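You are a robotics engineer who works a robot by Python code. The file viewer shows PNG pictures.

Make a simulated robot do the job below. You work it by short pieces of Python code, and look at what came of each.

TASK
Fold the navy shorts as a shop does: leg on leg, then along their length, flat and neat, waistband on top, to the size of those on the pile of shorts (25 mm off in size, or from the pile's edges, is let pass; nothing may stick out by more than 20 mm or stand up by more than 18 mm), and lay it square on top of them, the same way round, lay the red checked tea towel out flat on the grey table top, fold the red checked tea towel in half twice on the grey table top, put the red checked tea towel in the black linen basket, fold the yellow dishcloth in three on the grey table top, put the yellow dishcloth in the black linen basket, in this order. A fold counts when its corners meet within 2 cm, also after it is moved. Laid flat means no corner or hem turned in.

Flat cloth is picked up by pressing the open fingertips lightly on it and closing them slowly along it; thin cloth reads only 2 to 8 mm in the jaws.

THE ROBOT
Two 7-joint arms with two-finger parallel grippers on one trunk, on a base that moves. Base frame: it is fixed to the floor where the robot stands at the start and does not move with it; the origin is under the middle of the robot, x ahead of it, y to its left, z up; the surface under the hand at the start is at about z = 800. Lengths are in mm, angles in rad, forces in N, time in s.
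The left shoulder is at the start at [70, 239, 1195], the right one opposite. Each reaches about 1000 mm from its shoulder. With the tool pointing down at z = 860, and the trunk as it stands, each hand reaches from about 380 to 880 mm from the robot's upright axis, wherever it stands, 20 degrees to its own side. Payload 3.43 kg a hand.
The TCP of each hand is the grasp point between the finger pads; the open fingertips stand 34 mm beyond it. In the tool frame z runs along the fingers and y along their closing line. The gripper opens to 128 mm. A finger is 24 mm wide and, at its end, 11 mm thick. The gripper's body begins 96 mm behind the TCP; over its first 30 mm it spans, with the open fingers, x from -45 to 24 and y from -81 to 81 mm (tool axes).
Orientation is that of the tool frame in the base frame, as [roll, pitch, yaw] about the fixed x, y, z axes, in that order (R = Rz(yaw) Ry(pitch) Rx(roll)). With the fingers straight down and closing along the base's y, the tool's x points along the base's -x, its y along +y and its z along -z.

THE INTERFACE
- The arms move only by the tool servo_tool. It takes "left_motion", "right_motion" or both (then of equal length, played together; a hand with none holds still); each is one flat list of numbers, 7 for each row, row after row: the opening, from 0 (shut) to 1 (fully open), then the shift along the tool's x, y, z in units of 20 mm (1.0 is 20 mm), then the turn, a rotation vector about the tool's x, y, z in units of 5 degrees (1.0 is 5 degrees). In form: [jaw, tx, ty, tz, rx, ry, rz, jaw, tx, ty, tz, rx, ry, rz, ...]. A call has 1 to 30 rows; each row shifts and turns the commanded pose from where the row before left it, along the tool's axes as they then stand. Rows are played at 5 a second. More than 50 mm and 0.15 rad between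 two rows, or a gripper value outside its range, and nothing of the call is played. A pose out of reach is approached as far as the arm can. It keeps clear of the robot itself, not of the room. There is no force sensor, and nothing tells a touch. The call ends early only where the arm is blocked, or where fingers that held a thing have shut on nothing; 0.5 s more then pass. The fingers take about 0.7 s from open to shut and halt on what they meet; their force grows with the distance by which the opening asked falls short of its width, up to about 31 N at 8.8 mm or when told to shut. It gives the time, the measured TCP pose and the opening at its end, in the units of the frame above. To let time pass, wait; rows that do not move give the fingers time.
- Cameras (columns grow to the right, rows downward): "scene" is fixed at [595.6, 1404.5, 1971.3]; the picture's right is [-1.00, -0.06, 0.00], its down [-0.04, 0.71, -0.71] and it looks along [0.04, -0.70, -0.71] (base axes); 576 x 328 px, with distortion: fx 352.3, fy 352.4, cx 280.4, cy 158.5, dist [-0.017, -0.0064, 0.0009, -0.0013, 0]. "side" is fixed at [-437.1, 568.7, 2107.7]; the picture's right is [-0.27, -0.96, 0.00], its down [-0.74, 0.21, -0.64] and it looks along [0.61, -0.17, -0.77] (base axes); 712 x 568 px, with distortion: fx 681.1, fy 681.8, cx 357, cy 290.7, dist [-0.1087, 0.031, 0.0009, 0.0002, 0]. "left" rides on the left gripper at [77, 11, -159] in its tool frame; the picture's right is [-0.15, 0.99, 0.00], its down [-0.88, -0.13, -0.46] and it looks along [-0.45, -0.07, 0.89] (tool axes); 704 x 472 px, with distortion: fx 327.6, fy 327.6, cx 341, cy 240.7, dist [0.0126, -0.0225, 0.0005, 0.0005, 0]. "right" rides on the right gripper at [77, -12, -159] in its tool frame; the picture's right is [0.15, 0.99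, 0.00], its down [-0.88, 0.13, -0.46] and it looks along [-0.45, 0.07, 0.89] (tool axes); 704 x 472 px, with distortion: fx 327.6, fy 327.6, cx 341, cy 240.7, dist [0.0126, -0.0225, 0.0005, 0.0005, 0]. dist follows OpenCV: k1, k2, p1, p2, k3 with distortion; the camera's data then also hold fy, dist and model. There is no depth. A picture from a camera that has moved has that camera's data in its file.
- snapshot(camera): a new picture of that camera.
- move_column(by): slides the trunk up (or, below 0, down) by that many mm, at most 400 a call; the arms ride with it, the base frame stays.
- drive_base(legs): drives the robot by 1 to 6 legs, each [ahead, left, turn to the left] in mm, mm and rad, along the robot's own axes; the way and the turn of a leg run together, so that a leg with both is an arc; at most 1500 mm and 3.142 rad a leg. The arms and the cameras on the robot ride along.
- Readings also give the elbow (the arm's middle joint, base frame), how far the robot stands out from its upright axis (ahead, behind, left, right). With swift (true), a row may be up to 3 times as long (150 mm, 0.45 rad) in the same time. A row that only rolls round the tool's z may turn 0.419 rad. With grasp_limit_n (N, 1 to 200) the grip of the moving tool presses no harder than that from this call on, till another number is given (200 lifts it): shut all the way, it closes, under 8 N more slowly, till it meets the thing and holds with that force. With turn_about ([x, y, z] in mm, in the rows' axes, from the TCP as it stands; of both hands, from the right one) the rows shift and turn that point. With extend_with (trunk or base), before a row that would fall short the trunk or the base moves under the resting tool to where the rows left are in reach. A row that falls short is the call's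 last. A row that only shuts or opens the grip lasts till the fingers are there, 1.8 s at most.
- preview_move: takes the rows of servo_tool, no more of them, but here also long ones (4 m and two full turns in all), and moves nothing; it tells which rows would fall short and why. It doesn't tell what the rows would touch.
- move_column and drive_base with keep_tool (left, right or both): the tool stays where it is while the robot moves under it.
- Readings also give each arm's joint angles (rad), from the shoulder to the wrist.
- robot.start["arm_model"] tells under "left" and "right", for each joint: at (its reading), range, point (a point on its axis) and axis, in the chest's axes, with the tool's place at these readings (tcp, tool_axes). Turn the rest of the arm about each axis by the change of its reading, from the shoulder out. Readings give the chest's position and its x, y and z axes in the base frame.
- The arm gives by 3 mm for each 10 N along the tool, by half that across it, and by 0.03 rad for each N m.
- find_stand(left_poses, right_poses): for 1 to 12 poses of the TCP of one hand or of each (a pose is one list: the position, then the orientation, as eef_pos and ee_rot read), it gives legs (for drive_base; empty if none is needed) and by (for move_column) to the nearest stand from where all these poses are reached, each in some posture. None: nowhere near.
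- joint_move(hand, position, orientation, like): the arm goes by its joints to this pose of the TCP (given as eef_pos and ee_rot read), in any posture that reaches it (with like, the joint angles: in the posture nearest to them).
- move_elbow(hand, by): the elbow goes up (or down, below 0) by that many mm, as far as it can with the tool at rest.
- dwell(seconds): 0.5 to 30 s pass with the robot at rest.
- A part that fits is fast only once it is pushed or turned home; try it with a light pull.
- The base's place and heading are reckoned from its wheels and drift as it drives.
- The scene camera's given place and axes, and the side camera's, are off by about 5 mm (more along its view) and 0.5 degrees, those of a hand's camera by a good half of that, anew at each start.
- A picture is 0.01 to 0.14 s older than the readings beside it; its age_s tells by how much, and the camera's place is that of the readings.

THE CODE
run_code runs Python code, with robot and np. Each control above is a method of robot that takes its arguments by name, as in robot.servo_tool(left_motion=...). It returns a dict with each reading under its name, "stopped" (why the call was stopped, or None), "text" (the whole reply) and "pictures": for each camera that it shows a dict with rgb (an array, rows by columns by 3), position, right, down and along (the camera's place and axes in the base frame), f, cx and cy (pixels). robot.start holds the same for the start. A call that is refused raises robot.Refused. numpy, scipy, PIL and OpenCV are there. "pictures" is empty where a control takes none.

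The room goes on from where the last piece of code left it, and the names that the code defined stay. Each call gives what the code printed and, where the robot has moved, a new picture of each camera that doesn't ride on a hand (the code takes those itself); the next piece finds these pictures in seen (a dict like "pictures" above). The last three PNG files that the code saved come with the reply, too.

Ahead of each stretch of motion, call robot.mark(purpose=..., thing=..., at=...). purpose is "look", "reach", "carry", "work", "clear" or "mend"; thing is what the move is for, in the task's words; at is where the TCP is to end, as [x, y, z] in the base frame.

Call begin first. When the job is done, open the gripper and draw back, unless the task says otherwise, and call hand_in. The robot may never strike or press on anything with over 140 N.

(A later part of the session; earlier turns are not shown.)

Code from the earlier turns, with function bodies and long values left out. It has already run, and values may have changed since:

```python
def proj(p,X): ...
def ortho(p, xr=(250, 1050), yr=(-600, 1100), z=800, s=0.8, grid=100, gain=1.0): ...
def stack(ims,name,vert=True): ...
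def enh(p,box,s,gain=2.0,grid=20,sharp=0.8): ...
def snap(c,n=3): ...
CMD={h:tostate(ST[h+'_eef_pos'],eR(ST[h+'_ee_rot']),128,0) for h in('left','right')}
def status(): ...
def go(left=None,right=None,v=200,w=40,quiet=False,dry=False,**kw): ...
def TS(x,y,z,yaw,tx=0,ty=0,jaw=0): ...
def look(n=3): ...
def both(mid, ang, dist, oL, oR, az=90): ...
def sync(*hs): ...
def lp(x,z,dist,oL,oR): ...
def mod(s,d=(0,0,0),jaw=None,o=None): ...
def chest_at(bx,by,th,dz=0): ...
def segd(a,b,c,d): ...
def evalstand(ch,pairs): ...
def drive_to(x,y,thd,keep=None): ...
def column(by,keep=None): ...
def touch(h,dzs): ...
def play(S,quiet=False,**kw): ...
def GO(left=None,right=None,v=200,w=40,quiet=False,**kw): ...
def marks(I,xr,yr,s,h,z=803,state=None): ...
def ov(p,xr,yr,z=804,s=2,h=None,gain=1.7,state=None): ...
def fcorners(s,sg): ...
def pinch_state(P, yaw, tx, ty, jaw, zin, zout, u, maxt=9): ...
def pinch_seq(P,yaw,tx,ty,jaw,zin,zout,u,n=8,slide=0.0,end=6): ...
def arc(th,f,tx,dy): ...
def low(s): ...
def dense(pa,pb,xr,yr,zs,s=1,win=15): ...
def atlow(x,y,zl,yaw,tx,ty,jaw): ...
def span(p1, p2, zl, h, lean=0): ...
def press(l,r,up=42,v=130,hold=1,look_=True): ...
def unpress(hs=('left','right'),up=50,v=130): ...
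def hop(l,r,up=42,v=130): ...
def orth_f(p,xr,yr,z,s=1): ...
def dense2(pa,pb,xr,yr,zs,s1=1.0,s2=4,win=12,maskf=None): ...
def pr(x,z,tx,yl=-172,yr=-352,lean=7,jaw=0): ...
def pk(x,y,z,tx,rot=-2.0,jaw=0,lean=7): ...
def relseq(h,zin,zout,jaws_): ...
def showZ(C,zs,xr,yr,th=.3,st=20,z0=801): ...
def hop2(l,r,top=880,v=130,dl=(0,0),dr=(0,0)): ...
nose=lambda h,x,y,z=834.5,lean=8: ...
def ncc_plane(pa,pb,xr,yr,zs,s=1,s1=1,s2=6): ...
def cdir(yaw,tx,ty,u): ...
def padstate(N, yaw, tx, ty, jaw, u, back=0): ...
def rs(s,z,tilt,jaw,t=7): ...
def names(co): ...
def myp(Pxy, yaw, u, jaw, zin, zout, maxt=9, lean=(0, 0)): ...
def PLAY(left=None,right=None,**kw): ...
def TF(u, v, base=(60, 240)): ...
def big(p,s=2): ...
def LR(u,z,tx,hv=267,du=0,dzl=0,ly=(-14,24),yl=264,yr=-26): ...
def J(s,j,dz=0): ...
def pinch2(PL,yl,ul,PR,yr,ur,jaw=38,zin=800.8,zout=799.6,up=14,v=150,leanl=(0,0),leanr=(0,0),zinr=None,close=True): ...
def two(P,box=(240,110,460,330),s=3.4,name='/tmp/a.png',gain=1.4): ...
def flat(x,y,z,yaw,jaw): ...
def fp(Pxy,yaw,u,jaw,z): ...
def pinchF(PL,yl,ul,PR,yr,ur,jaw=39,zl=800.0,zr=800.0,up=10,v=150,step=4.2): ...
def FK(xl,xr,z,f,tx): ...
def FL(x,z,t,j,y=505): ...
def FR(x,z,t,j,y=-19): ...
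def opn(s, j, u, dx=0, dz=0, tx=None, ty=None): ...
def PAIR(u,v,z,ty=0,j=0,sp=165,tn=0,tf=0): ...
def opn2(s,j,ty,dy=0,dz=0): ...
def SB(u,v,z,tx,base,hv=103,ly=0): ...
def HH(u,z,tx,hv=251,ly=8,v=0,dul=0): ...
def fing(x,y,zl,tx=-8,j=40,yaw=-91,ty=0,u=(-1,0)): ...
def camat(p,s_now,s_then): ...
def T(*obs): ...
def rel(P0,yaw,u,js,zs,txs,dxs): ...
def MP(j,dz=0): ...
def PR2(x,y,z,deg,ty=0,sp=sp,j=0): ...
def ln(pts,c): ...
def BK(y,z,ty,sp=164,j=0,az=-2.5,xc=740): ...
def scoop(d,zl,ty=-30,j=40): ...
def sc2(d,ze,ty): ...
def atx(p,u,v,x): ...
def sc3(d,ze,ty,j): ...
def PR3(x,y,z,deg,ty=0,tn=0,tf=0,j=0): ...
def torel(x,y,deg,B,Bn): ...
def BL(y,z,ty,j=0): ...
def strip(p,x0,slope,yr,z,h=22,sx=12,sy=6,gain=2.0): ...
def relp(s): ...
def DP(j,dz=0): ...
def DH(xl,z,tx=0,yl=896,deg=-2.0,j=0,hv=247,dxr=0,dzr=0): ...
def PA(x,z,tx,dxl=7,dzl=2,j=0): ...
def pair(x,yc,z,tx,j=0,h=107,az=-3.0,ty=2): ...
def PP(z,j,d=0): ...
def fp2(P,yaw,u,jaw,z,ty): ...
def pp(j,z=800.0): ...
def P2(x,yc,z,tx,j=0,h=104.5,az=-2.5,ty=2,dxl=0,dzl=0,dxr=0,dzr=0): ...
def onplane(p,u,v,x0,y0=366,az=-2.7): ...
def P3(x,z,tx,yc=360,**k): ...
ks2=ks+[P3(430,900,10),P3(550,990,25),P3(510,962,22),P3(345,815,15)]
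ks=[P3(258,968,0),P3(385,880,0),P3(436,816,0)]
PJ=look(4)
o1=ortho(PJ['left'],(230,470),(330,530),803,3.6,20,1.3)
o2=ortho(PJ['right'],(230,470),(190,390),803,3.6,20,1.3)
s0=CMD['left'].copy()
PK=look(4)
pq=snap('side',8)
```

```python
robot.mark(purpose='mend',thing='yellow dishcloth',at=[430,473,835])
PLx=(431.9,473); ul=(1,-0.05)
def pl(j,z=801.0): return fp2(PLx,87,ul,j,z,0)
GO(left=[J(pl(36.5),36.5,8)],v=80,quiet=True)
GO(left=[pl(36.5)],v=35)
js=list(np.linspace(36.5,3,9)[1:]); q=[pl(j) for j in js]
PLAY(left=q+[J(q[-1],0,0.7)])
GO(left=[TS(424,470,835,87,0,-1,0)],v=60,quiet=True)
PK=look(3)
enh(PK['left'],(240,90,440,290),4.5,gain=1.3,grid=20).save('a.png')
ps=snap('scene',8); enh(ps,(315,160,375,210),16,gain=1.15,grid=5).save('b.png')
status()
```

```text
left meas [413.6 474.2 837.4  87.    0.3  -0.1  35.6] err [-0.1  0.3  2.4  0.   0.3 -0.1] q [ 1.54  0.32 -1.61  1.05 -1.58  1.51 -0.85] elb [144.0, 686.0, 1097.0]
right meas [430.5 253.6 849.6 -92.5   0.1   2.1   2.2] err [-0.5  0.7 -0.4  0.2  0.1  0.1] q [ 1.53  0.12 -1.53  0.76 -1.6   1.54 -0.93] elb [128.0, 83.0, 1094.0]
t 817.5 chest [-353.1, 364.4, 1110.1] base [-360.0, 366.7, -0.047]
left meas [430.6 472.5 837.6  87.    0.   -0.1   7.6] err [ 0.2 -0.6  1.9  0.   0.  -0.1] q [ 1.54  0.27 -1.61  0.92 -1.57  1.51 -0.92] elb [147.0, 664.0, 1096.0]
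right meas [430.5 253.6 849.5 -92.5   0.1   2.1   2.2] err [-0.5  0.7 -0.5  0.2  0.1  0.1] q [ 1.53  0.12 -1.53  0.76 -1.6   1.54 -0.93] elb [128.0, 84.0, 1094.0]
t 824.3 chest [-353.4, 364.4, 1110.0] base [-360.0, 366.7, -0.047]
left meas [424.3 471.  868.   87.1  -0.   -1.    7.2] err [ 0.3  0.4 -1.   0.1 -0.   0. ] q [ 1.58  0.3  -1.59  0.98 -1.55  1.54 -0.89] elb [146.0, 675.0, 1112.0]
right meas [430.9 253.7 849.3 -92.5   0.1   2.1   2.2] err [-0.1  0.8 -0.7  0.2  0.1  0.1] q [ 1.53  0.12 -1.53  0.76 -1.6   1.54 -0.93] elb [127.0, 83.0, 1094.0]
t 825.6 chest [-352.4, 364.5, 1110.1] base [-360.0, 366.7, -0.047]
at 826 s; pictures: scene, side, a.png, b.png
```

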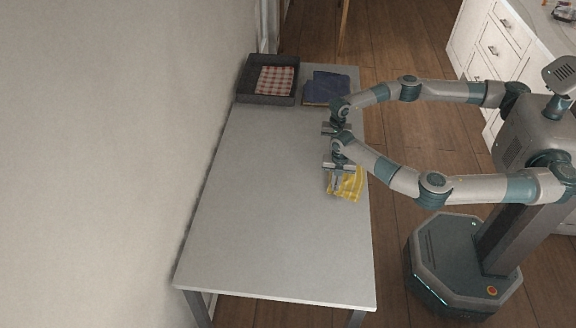

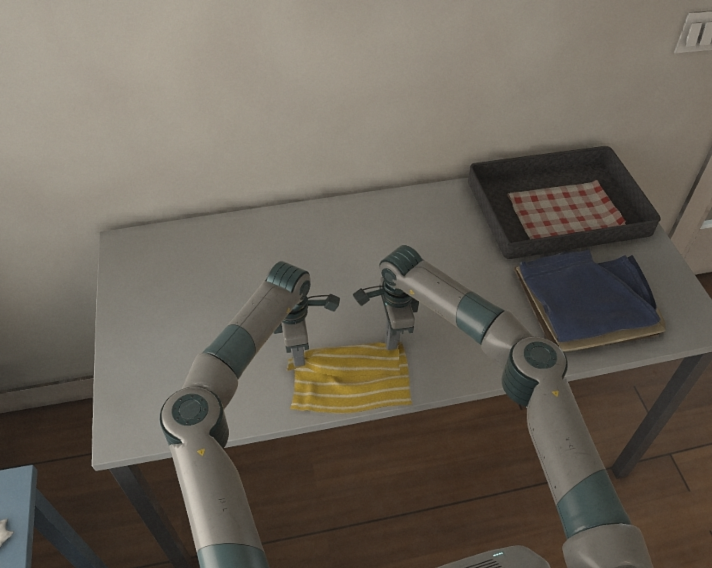

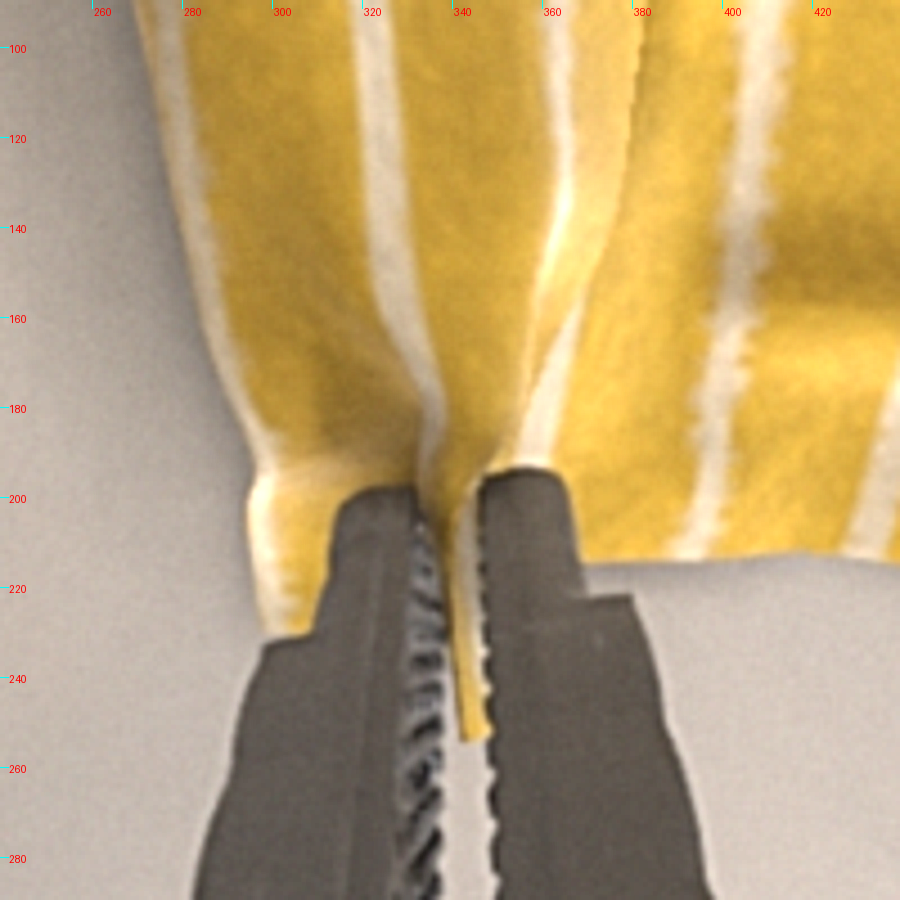

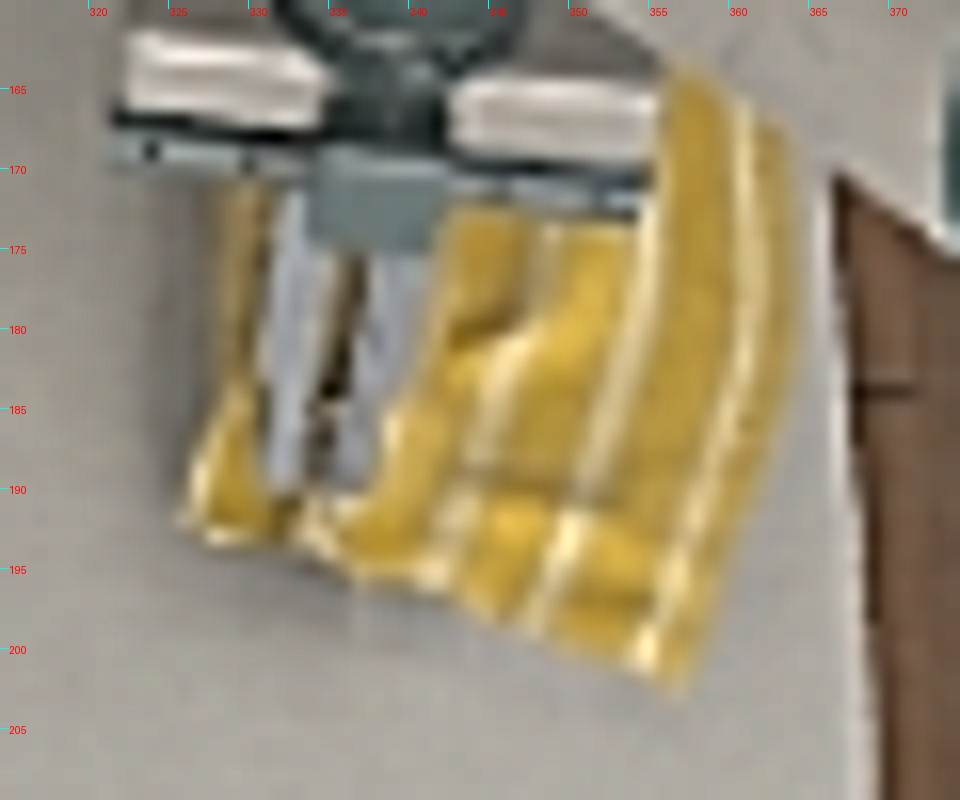

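```python
robot.mark(purpose='mend',thing='yellow dishcloth',at=[412,473,862])
PLx=(431.9,473)
GO(left=[fp2(PLx,87,ul,3,802.2,0)*np.array([1,1,1,1,1,1,0])],v=50,quiet=True)
q=[fp2(PLx,87,ul,j,802.2,0) for j in (11,17,23,29,35,40)]
PLAY(left=q)
GO(left=[TS(410,482,835,87,0,-3,30)],v=70,quiet=True)
PK=look(4)
o1=ortho(PK['left'],(250,490),(330,530),803,3.6,20,1.3); o2=ortho(PK['right'],(250,490),(190,390),803,3.6,20,1.3)
stack([o1,o2],'a.png',False)
pq=snap('side',8); enh(pq,(275,330,435,435),8,gain=1.5,grid=10).save('b.png')
ps=snap('scene',8); enh(ps,(315,160,375,210),16,gain=1.15,grid=5).save('c.png')
```

```text
left meas [412.5 473.4 837.9  87.    0.2  -0.1  40. ] err [ 0.6 -0.6  1.7  0.   0.2 -0.1] q [ 1.54  0.32 -1.61  1.05 -1.58  1.51 -0.85] elb [143.0, 686.0, 1097.0]
right meas [430.7 253.5 849.4 -92.5   0.1   2.1   2.2] err [-0.3  0.6 -0.6  0.2  0.1  0.1] q [ 1.53  0.12 -1.53  0.76 -1.6   1.54 -0.93] elb [128.0, 83.0, 1094.0]
t 828.5 chest [-353.0, 364.4, 1110.0] base [-360.0, 366.7, -0.047]
at 830 s; pictures: scene, side, a.png, b.png, c.png
```

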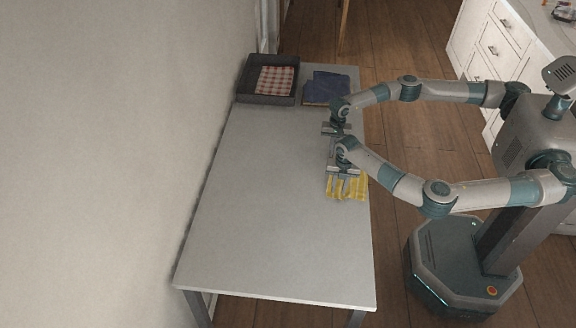

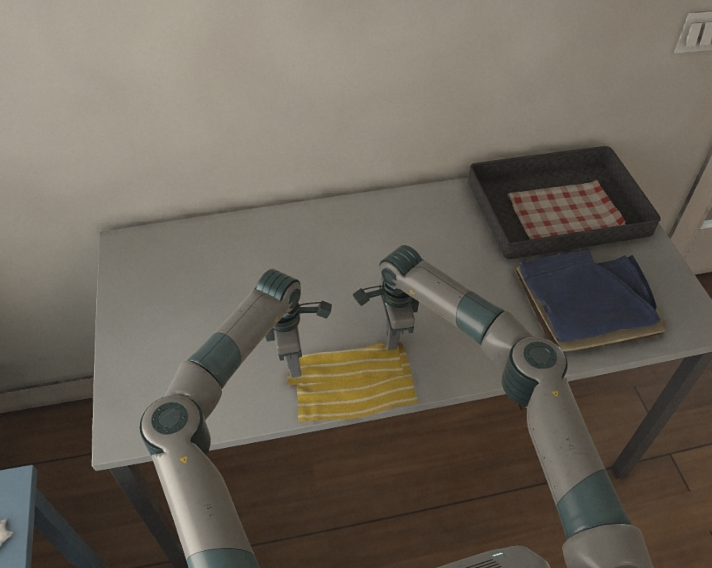

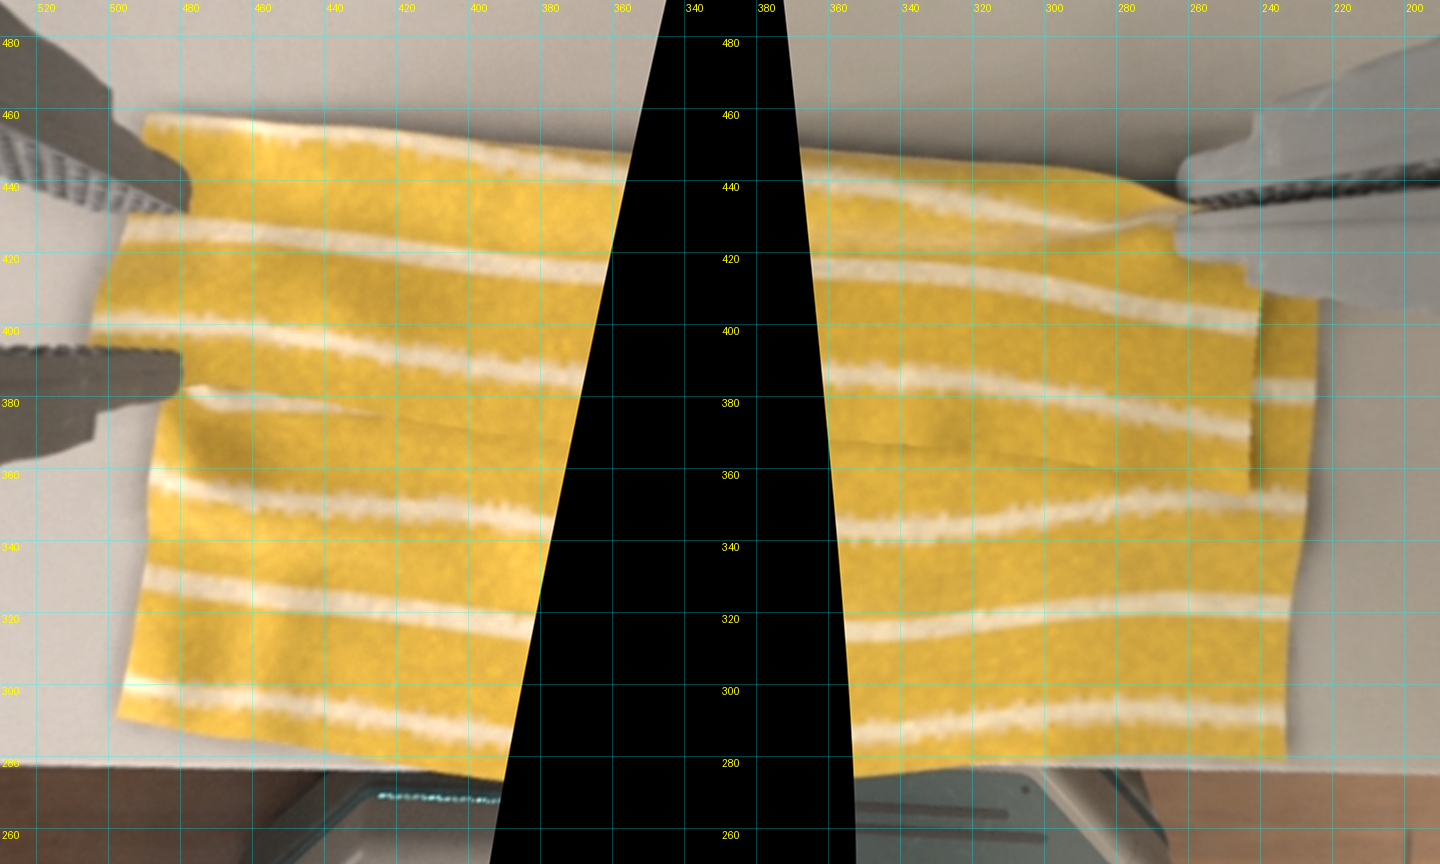

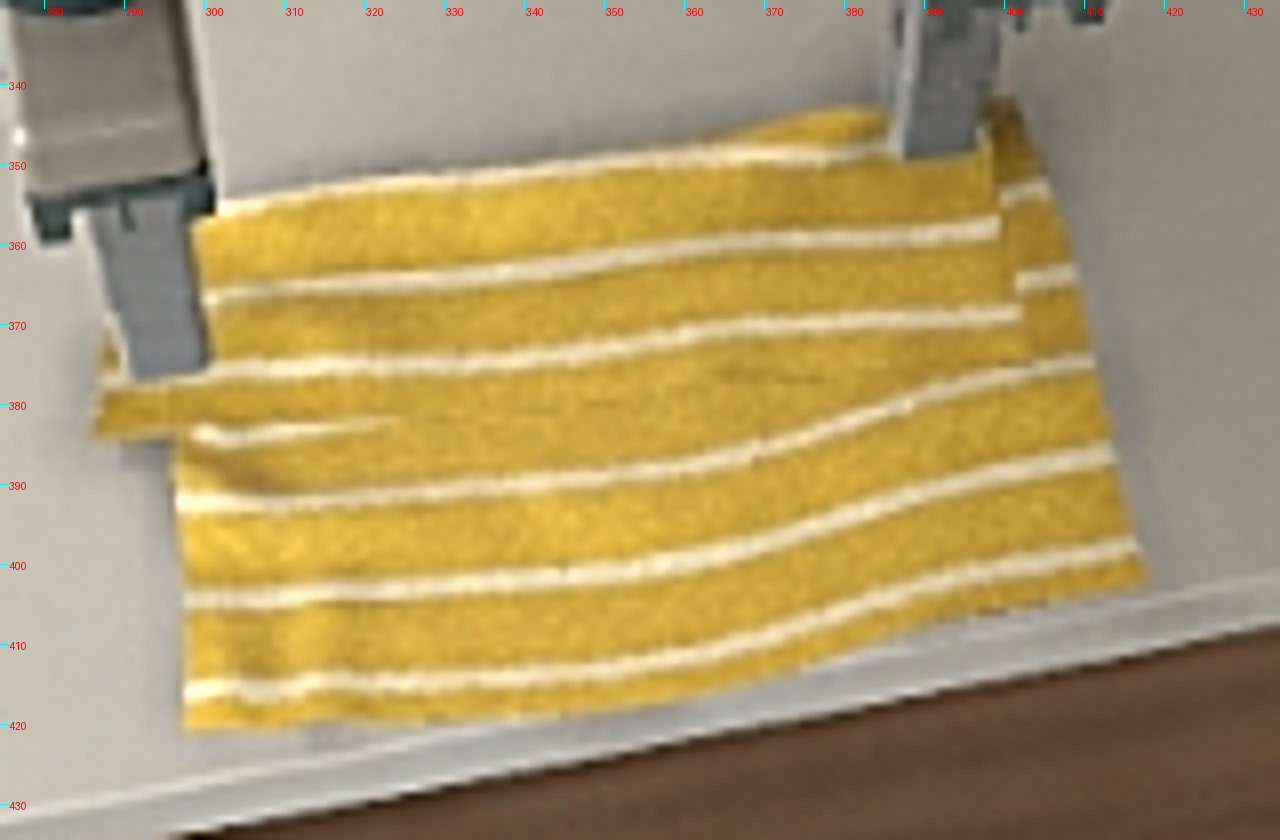

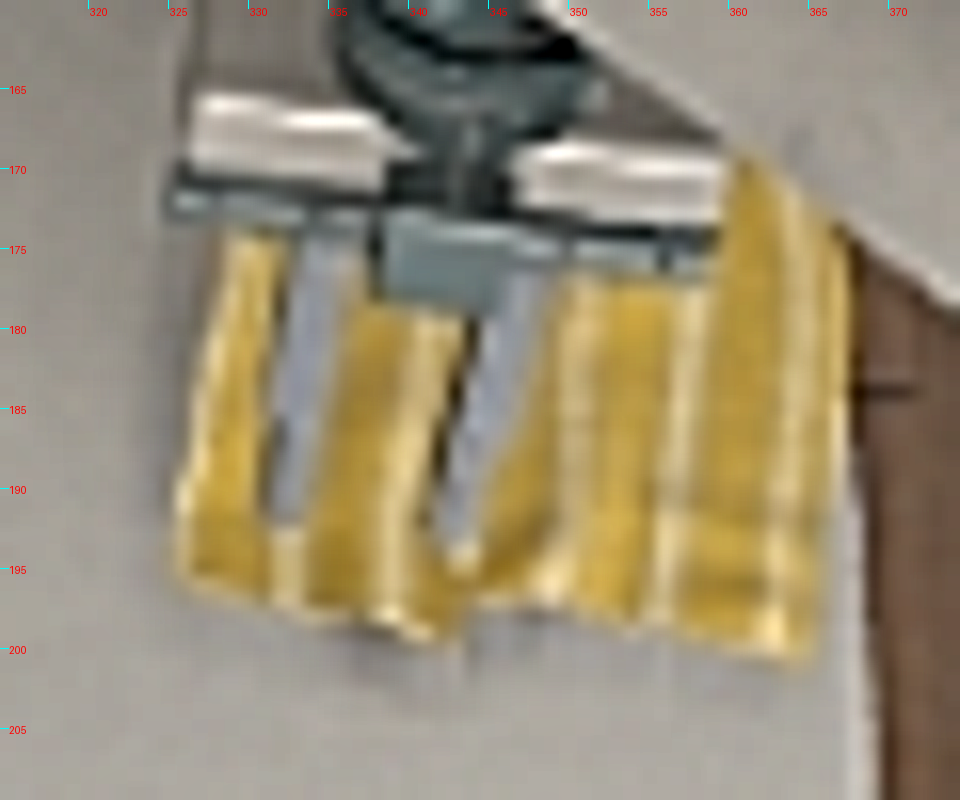

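```python
robot.mark(purpose='mend',thing='yellow dishcloth',at=[376,486,838])
def edgeL(x,y,zl,ty=-14,j=0):
    s=TS(x,y-12*np.cos(np.radians(ty)),900,87,0,ty,j); s[2]+=zl-low(s); return s
GO(left=[edgeL(398,499,815,j=4)],v=70,w=30,quiet=True)
GO(left=[edgeL(398,499,801.2)],v=30,quiet=True)
GO(left=[edgeL(386,496,801.2),edgeL(375,488,801.2)],v=25,quiet=True)
PK=look(4)
o1=ortho(PK['left'],(250,490),(330,530),803,3.6,20,1.3); o2=ortho(PK['right'],(250,490),(190,390),803,3.6,20,1.3)
stack([o1,o2],'a.png',False)
pq=snap('side',8); enh(pq,(275,330,435,435),8,gain=1.5,grid=10).save('b.png')
status()
```

```text
left meas [375.6 485.2 838.4  86.9   0.2 -13.8   0. ] err [ 0.6  0.6  1.2 -0.1  0.2  0.2] q [ 1.48  0.52 -1.52  1.3  -1.48  1.37 -0.82] elb [118.0, 767.0, 1079.0]
right meas [430.7 254.  849.3 -92.5   0.1   2.1   2.2] err [-0.3  1.1 -0.7  0.2  0.1  0.1] q [ 1.53  0.12 -1.53  0.76 -1.6   1.54 -0.93] elb [128.0, 84.0, 1094.0]
t 833.7 chest [-353.0, 364.9, 1110.8] base [-360.0, 366.7, -0.047]
at 834 s; pictures: scene, side, a.png, b.png
```

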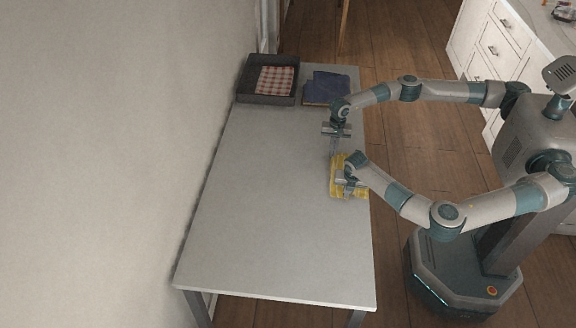

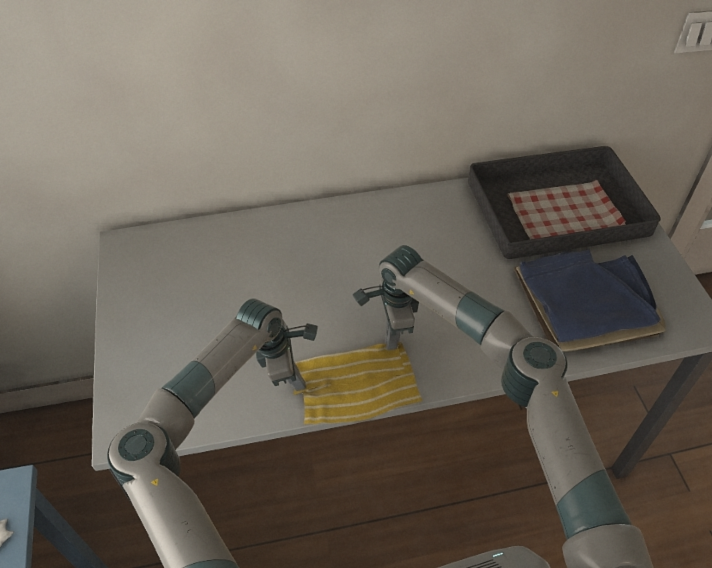

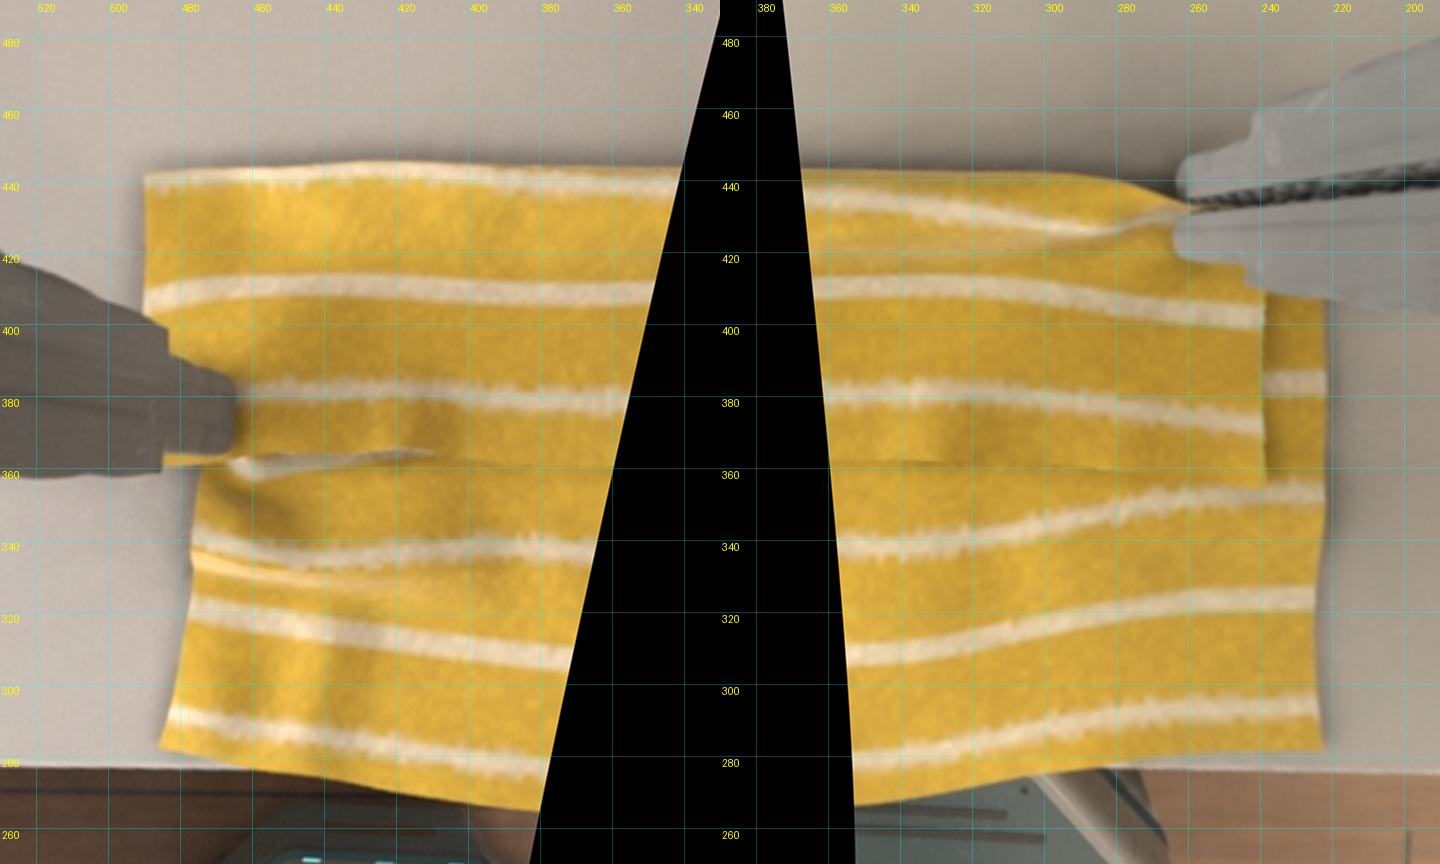

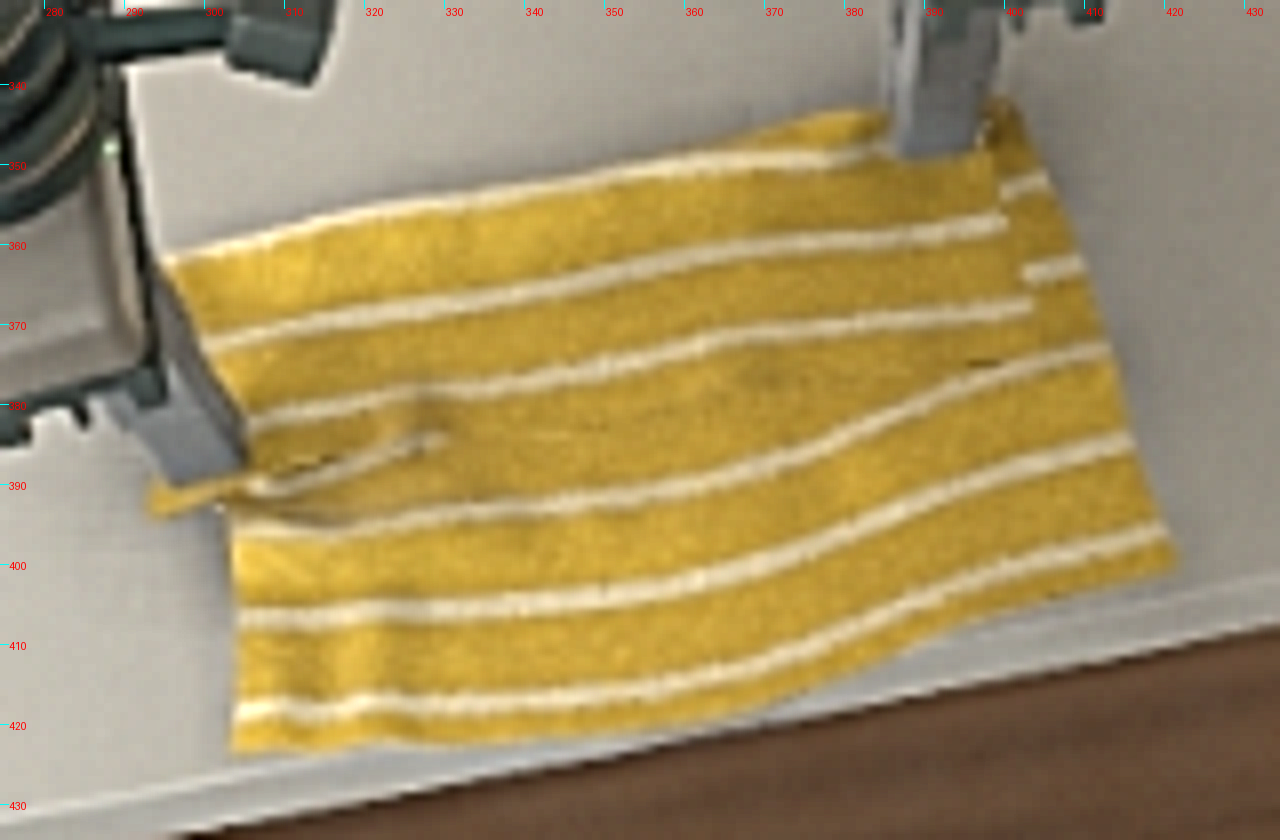

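```python
import cv2
def edge_x(p,ys,x0=255,x1=300,z=801):
    out=[]
    for y in ys:
        xs=np.arange(x0,x1,0.25); uv=np.array([proj(p,(x,y,z)) for x in xs],np.float32)
        g=cv2.remap(np.asarray(p['rgb'],np.float32),uv[:,0][None],uv[:,1][None],cv2.INTER_LINEAR)[0].mean(1)
        d=np.gradient(g); out.append((y,round(float(xs[np.argmax(d)]),1)))
    return out
print(edge_x(PK['left'],[495,505,520,540])); print(edge_x(PK['right'],[170,190,205,215]))
def EG(xl,zl,xr,zr,th,j,up,yl=462,yr=246,az=-0.5):
    u=(-1,0) if up else (1,0)
    return padstate((xl,yl,zl),90+az,th,0,j,u),padstate((xr,yr,zr),-90+az,th,0,j,u)
for th in (58,64,70):
    ks=[P2(400,356,860,15,j=30,h=108,az=-0.5),EG(302,830,302,830,th,70,1),EG(302,802,302,802,th,70,1),EG(278,802,278,802,th,70,1),EG(273,768,272,768,th,60,0),EG(273,802,272,802,th,4,0),
        P2(300,354,880,45,h=108,az=-0.5,ty=0),P2(420,354,1010,25,h=108,az=-0.5,ty=0),P2(520,354,1075,25,h=108,az=-0.5,ty=0),P2(305,354,885,10,h=108,az=-0.5,ty=0),P2(385,354,808,-10,h=108,az=-0.5,ty=0)]
    print(th); go(left=[k[0] for k in ks],right=[k[1] for k in ks],v=600,w=200,dry=True)
```

```text
[(495, 276.0), (505, 276.0), (520, 276.0), (540, 276.2)]
[(170, 273.2), (190, 273.2), (205, 274.0), (215, 273.8)]
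58
preview 51 rows: every row is in reach
64
preview 58 rows: left hand would fall short: row 6, 7, 8 (row 6: joint 3, 5 at its end (1 is at the shoulder); short by 8.0 mm and 0.017 rad; another posture of the arm reaches the last pose; with extend_with the robot looks for a place from which the rows are in reach)
right hand would fall short: row 6, 7, 8, 9 (row 6: joint 3, 5 at its end (1 is at the shoulder); short by 13.0 mm and 0.035 rad; another posture of the arm reaches the last pose; with extend_with the robot looks for a place from which the rows are in reach)
70
preview 63 rows: left hand would fall short: row 6, 7, 8, 9 (row 6: joint 3, 5 at its end (1 is at the shoulder); short by 26.0 mm and 0.087 rad; another posture of the arm reaches the last pose; with extend_with the robot looks for a place from which the rows are in reach)
right hand would fall short: row 6, 7, 8, 9 (row 6: joint 3, 5 at its end (1 is at the shoulder); short by 33.0 mm and 0.122 rad; another posture of the arm reaches the last pose; with extend_with the robot looks for a place from which the rows are in reach)
at 834 s; pictures: scene, side
```

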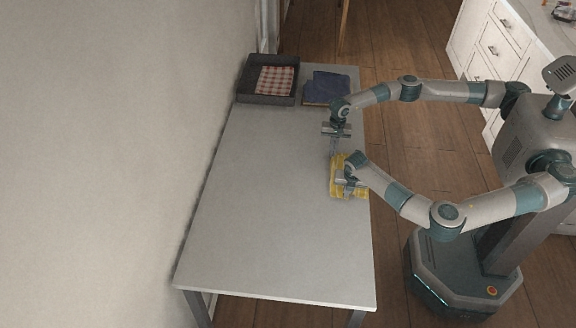

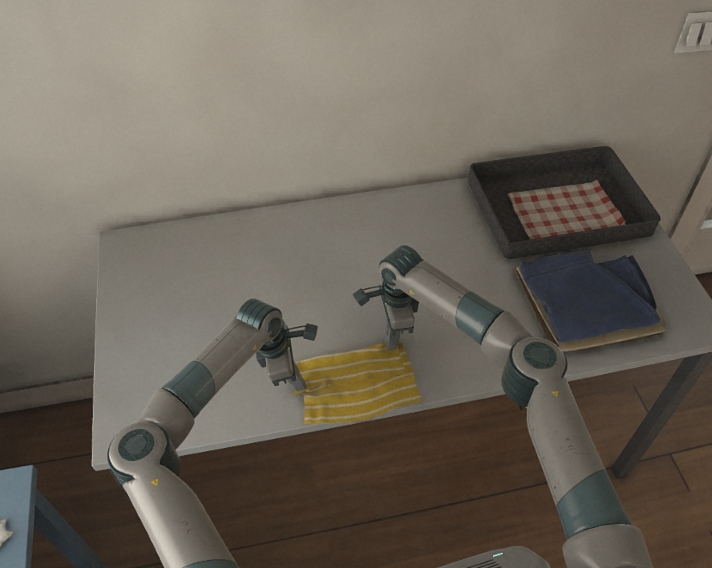

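```python
def XE(y): return 274.0+(y-246)*0.008
def clear(keys,s0,n=20):
    m=1e9
    for a,b in zip([s0]+keys[:-1],keys):
        for t in np.linspace(0,1,n):
            s=a+(b-a)*t
            for sg in (1,-1):
                for c in fcorners(s,sg):
                    dx=XE(c[1])-c[0]; dz=c[2]-801
                    d=np.hypot(dx,dz) if (dx>0 and dz>0) else max(dx,dz)
                    m=min(m,d)
    return round(m,1)
robot.mark(purpose='reach',thing='yellow dishcloth',at=[255,462,805])
s0=CMD['right'].copy(); sl=CMD['left'].copy()
PLAY(left=[J(sl,0,4),J(sl,3,12),J(sl,8,22)],right=[J(s0,8,0.3),J(s0,14,0.6),J(s0,17,1.0)])
k1=(TS(365,472,850,88,12,-6,25),TS(425,252,850,-91.5,8,1,22))
k2=EG(300,885,300,885,42,52,1); k3=EG(299,822,299,822,58,70,1)
L=[k1[0],k2[0],k3[0]]; R=[k1[1],k2[1],k3[1]]
print(clear(L,CMD['left']),clear(R,CMD['right']))
GO(left=L,right=R,v=140,w=40,quiet=True)
PM=look(4)
two(PM,box=(180,20,520,320),s=2.2,name='a.png')
o1=ortho(PM['left'],(240,400),(330,510),802.5,4,20,1.3); o2=ortho(PM['right'],(240,400),(200,380),802.5,4,20,1.3)
stack([o1,o2],'b.png',False)
status()
```

```text
left meas [375.  484.9 857.7  86.9   0.  -13.8   8.6] err [ 0.   0.3 -1.5 -0.1  0.   0.2] q [ 1.51  0.52 -1.51  1.31 -1.47  1.4  -0.81] elb [118.0, 767.0, 1089.0]
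right meas [430.4 253.6 850.1 -92.6   0.    2.   17.3] err [-0.6  0.7 -0.9  0.1  0.   0. ] q [ 1.53  0.12 -1.53  0.76 -1.6   1.54 -0.93] elb [128.0, 84.0, 1095.0]
t 834.6 chest [-352.7, 364.8, 1110.8] base [-360.0, 366.7, -0.047]
14.6 12.9
left meas [251.  462.  809.   89.3  58.1   0.1  70.6] err [-0.6 -0.3 -1.3 -0.2  0.1  0.1] q [ 1.67  0.4  -2.29  2.26 -2.86  1.58  0.69] elb [133.0, 725.0, 1129.0]
right meas [251.4 246.5 809.1 -90.4  58.1   0.2  70.2] err [-0.2  0.2 -1.2  0.1  0.1  0.2] q [ 1.73  0.3  -2.36  2.22 -2.86  1.48  0.75] elb [108.0, -5.0, 1155.0]
t 838.7 chest [-353.9, 364.3, 1110.2] base [-360.0, 366.7, -0.047]
at 839 s; pictures: scene, side, a.png, b.png
```

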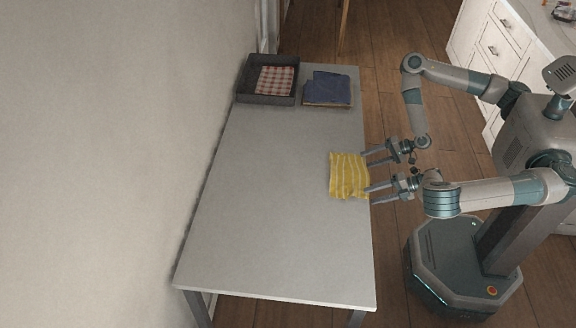

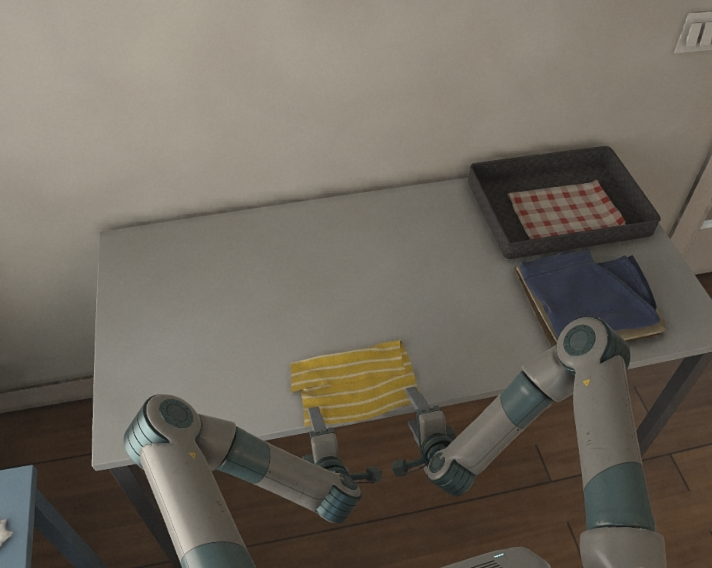

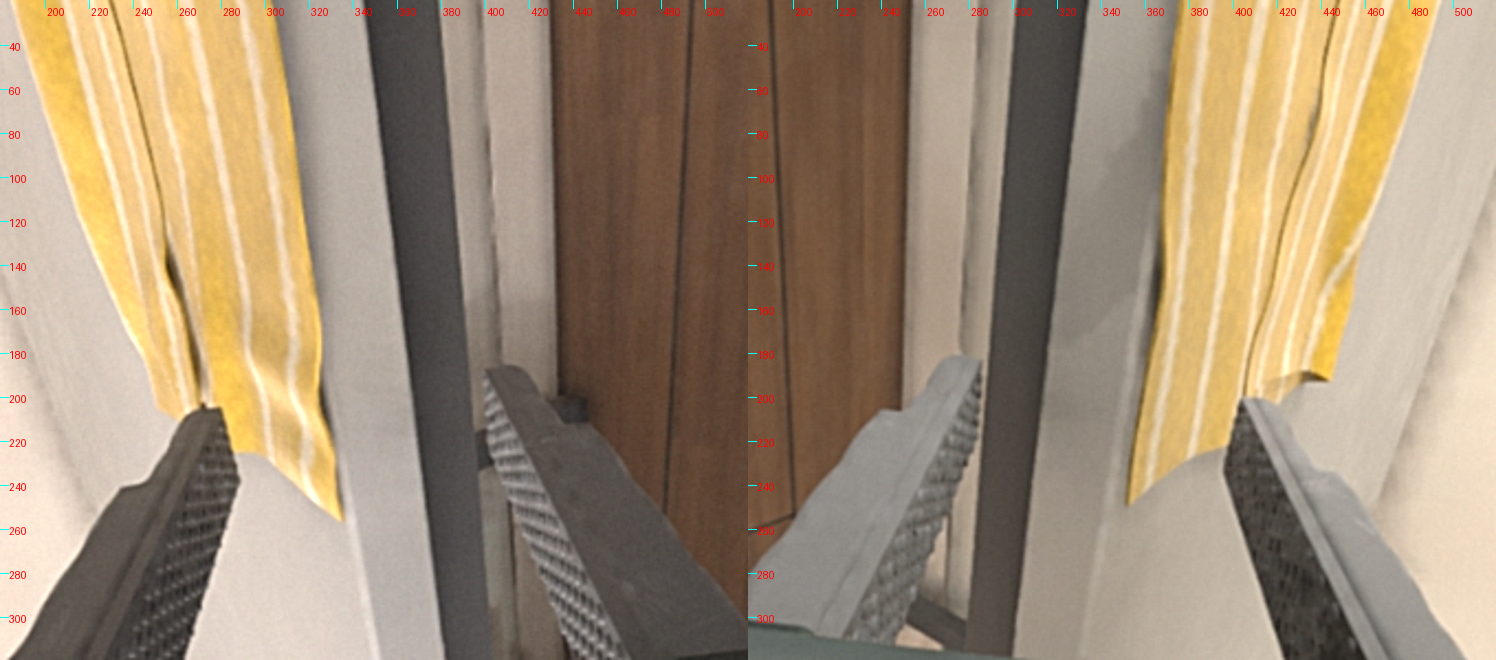

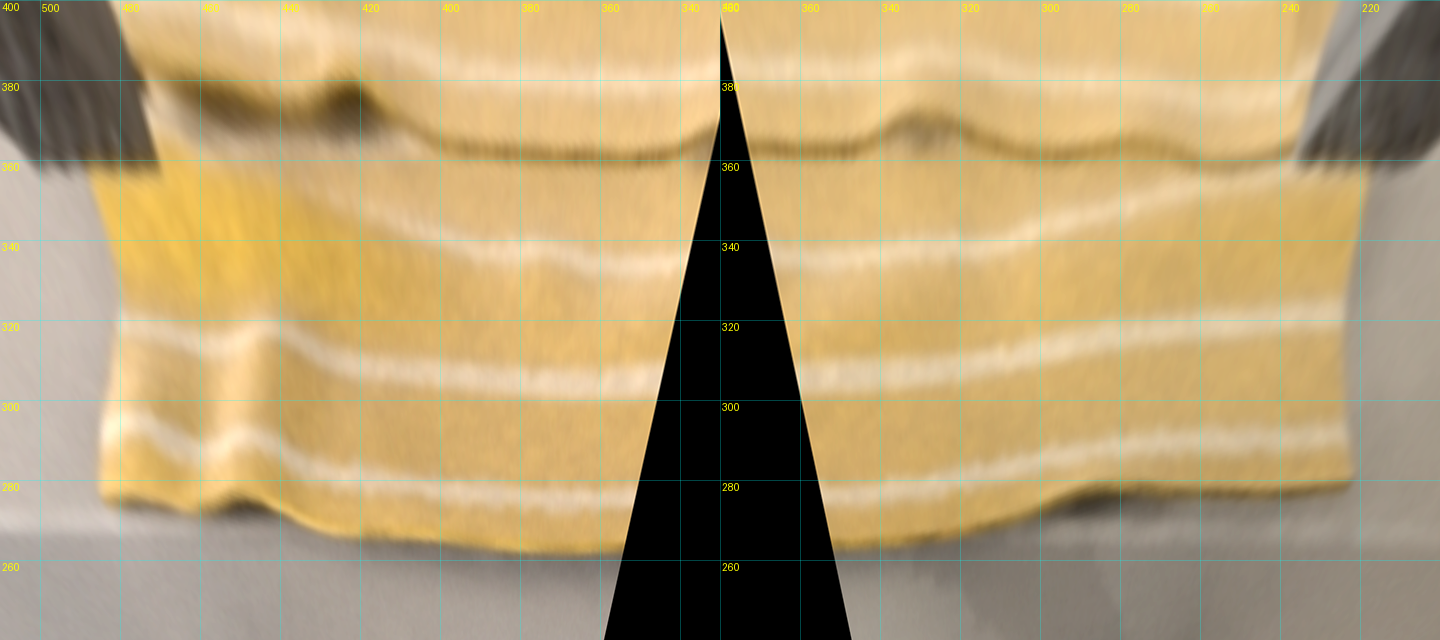

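```python
ks=[EG(302,812,305,812,58,78,1,yl=461,yr=248),EG(302,800.0,305,800.0,58,78,1,yl=461,yr=248),EG(280,800.0,278,800.0,58,74,1,yl=461,yr=248)]
L=[k[0] for k in ks]; R=[k[1] for k in ks]
go(left=L,right=R,v=35,dry=True)
GO(left=L,right=R,v=35,quiet=True)
PM=look(4)
two(PM,box=(220,100,460,320),s=3.2,name='a.png')
pq=snap('side',8); enh(pq,(280,370,440,450),8,gain=1.5,grid=10).save('b.png')
ps=snap('scene',8); enh(ps,(335,140,395,210),13,gain=1.15,grid=5).save('c.png')
status()
```

```text
preview 9 rows: every row is in reach
left meas [231.9 461.4 787.3  89.4  58.9   0.   75.2] err [ 0.3  0.1  0.7 -0.1  0.9  0. ] q [ 1.72  0.27 -2.47  2.28 -2.87  1.61  0.9 ] elb [144.0, 674.0, 1146.0]
right meas [230.4 248.3 787.2 -90.3  58.8   0.1  74.9] err [ 0.8 -0.   0.6  0.2  0.8  0.1] q [ 1.8   0.13 -2.56  2.24 -2.87  1.49  1.02] elb [120.0, 65.0, 1180.0]
t 840.9 chest [-354.6, 364.4, 1109.3] base [-360.0, 366.7, -0.047]
at 841 s; pictures: scene, side, a.png, b.png, c.png
```

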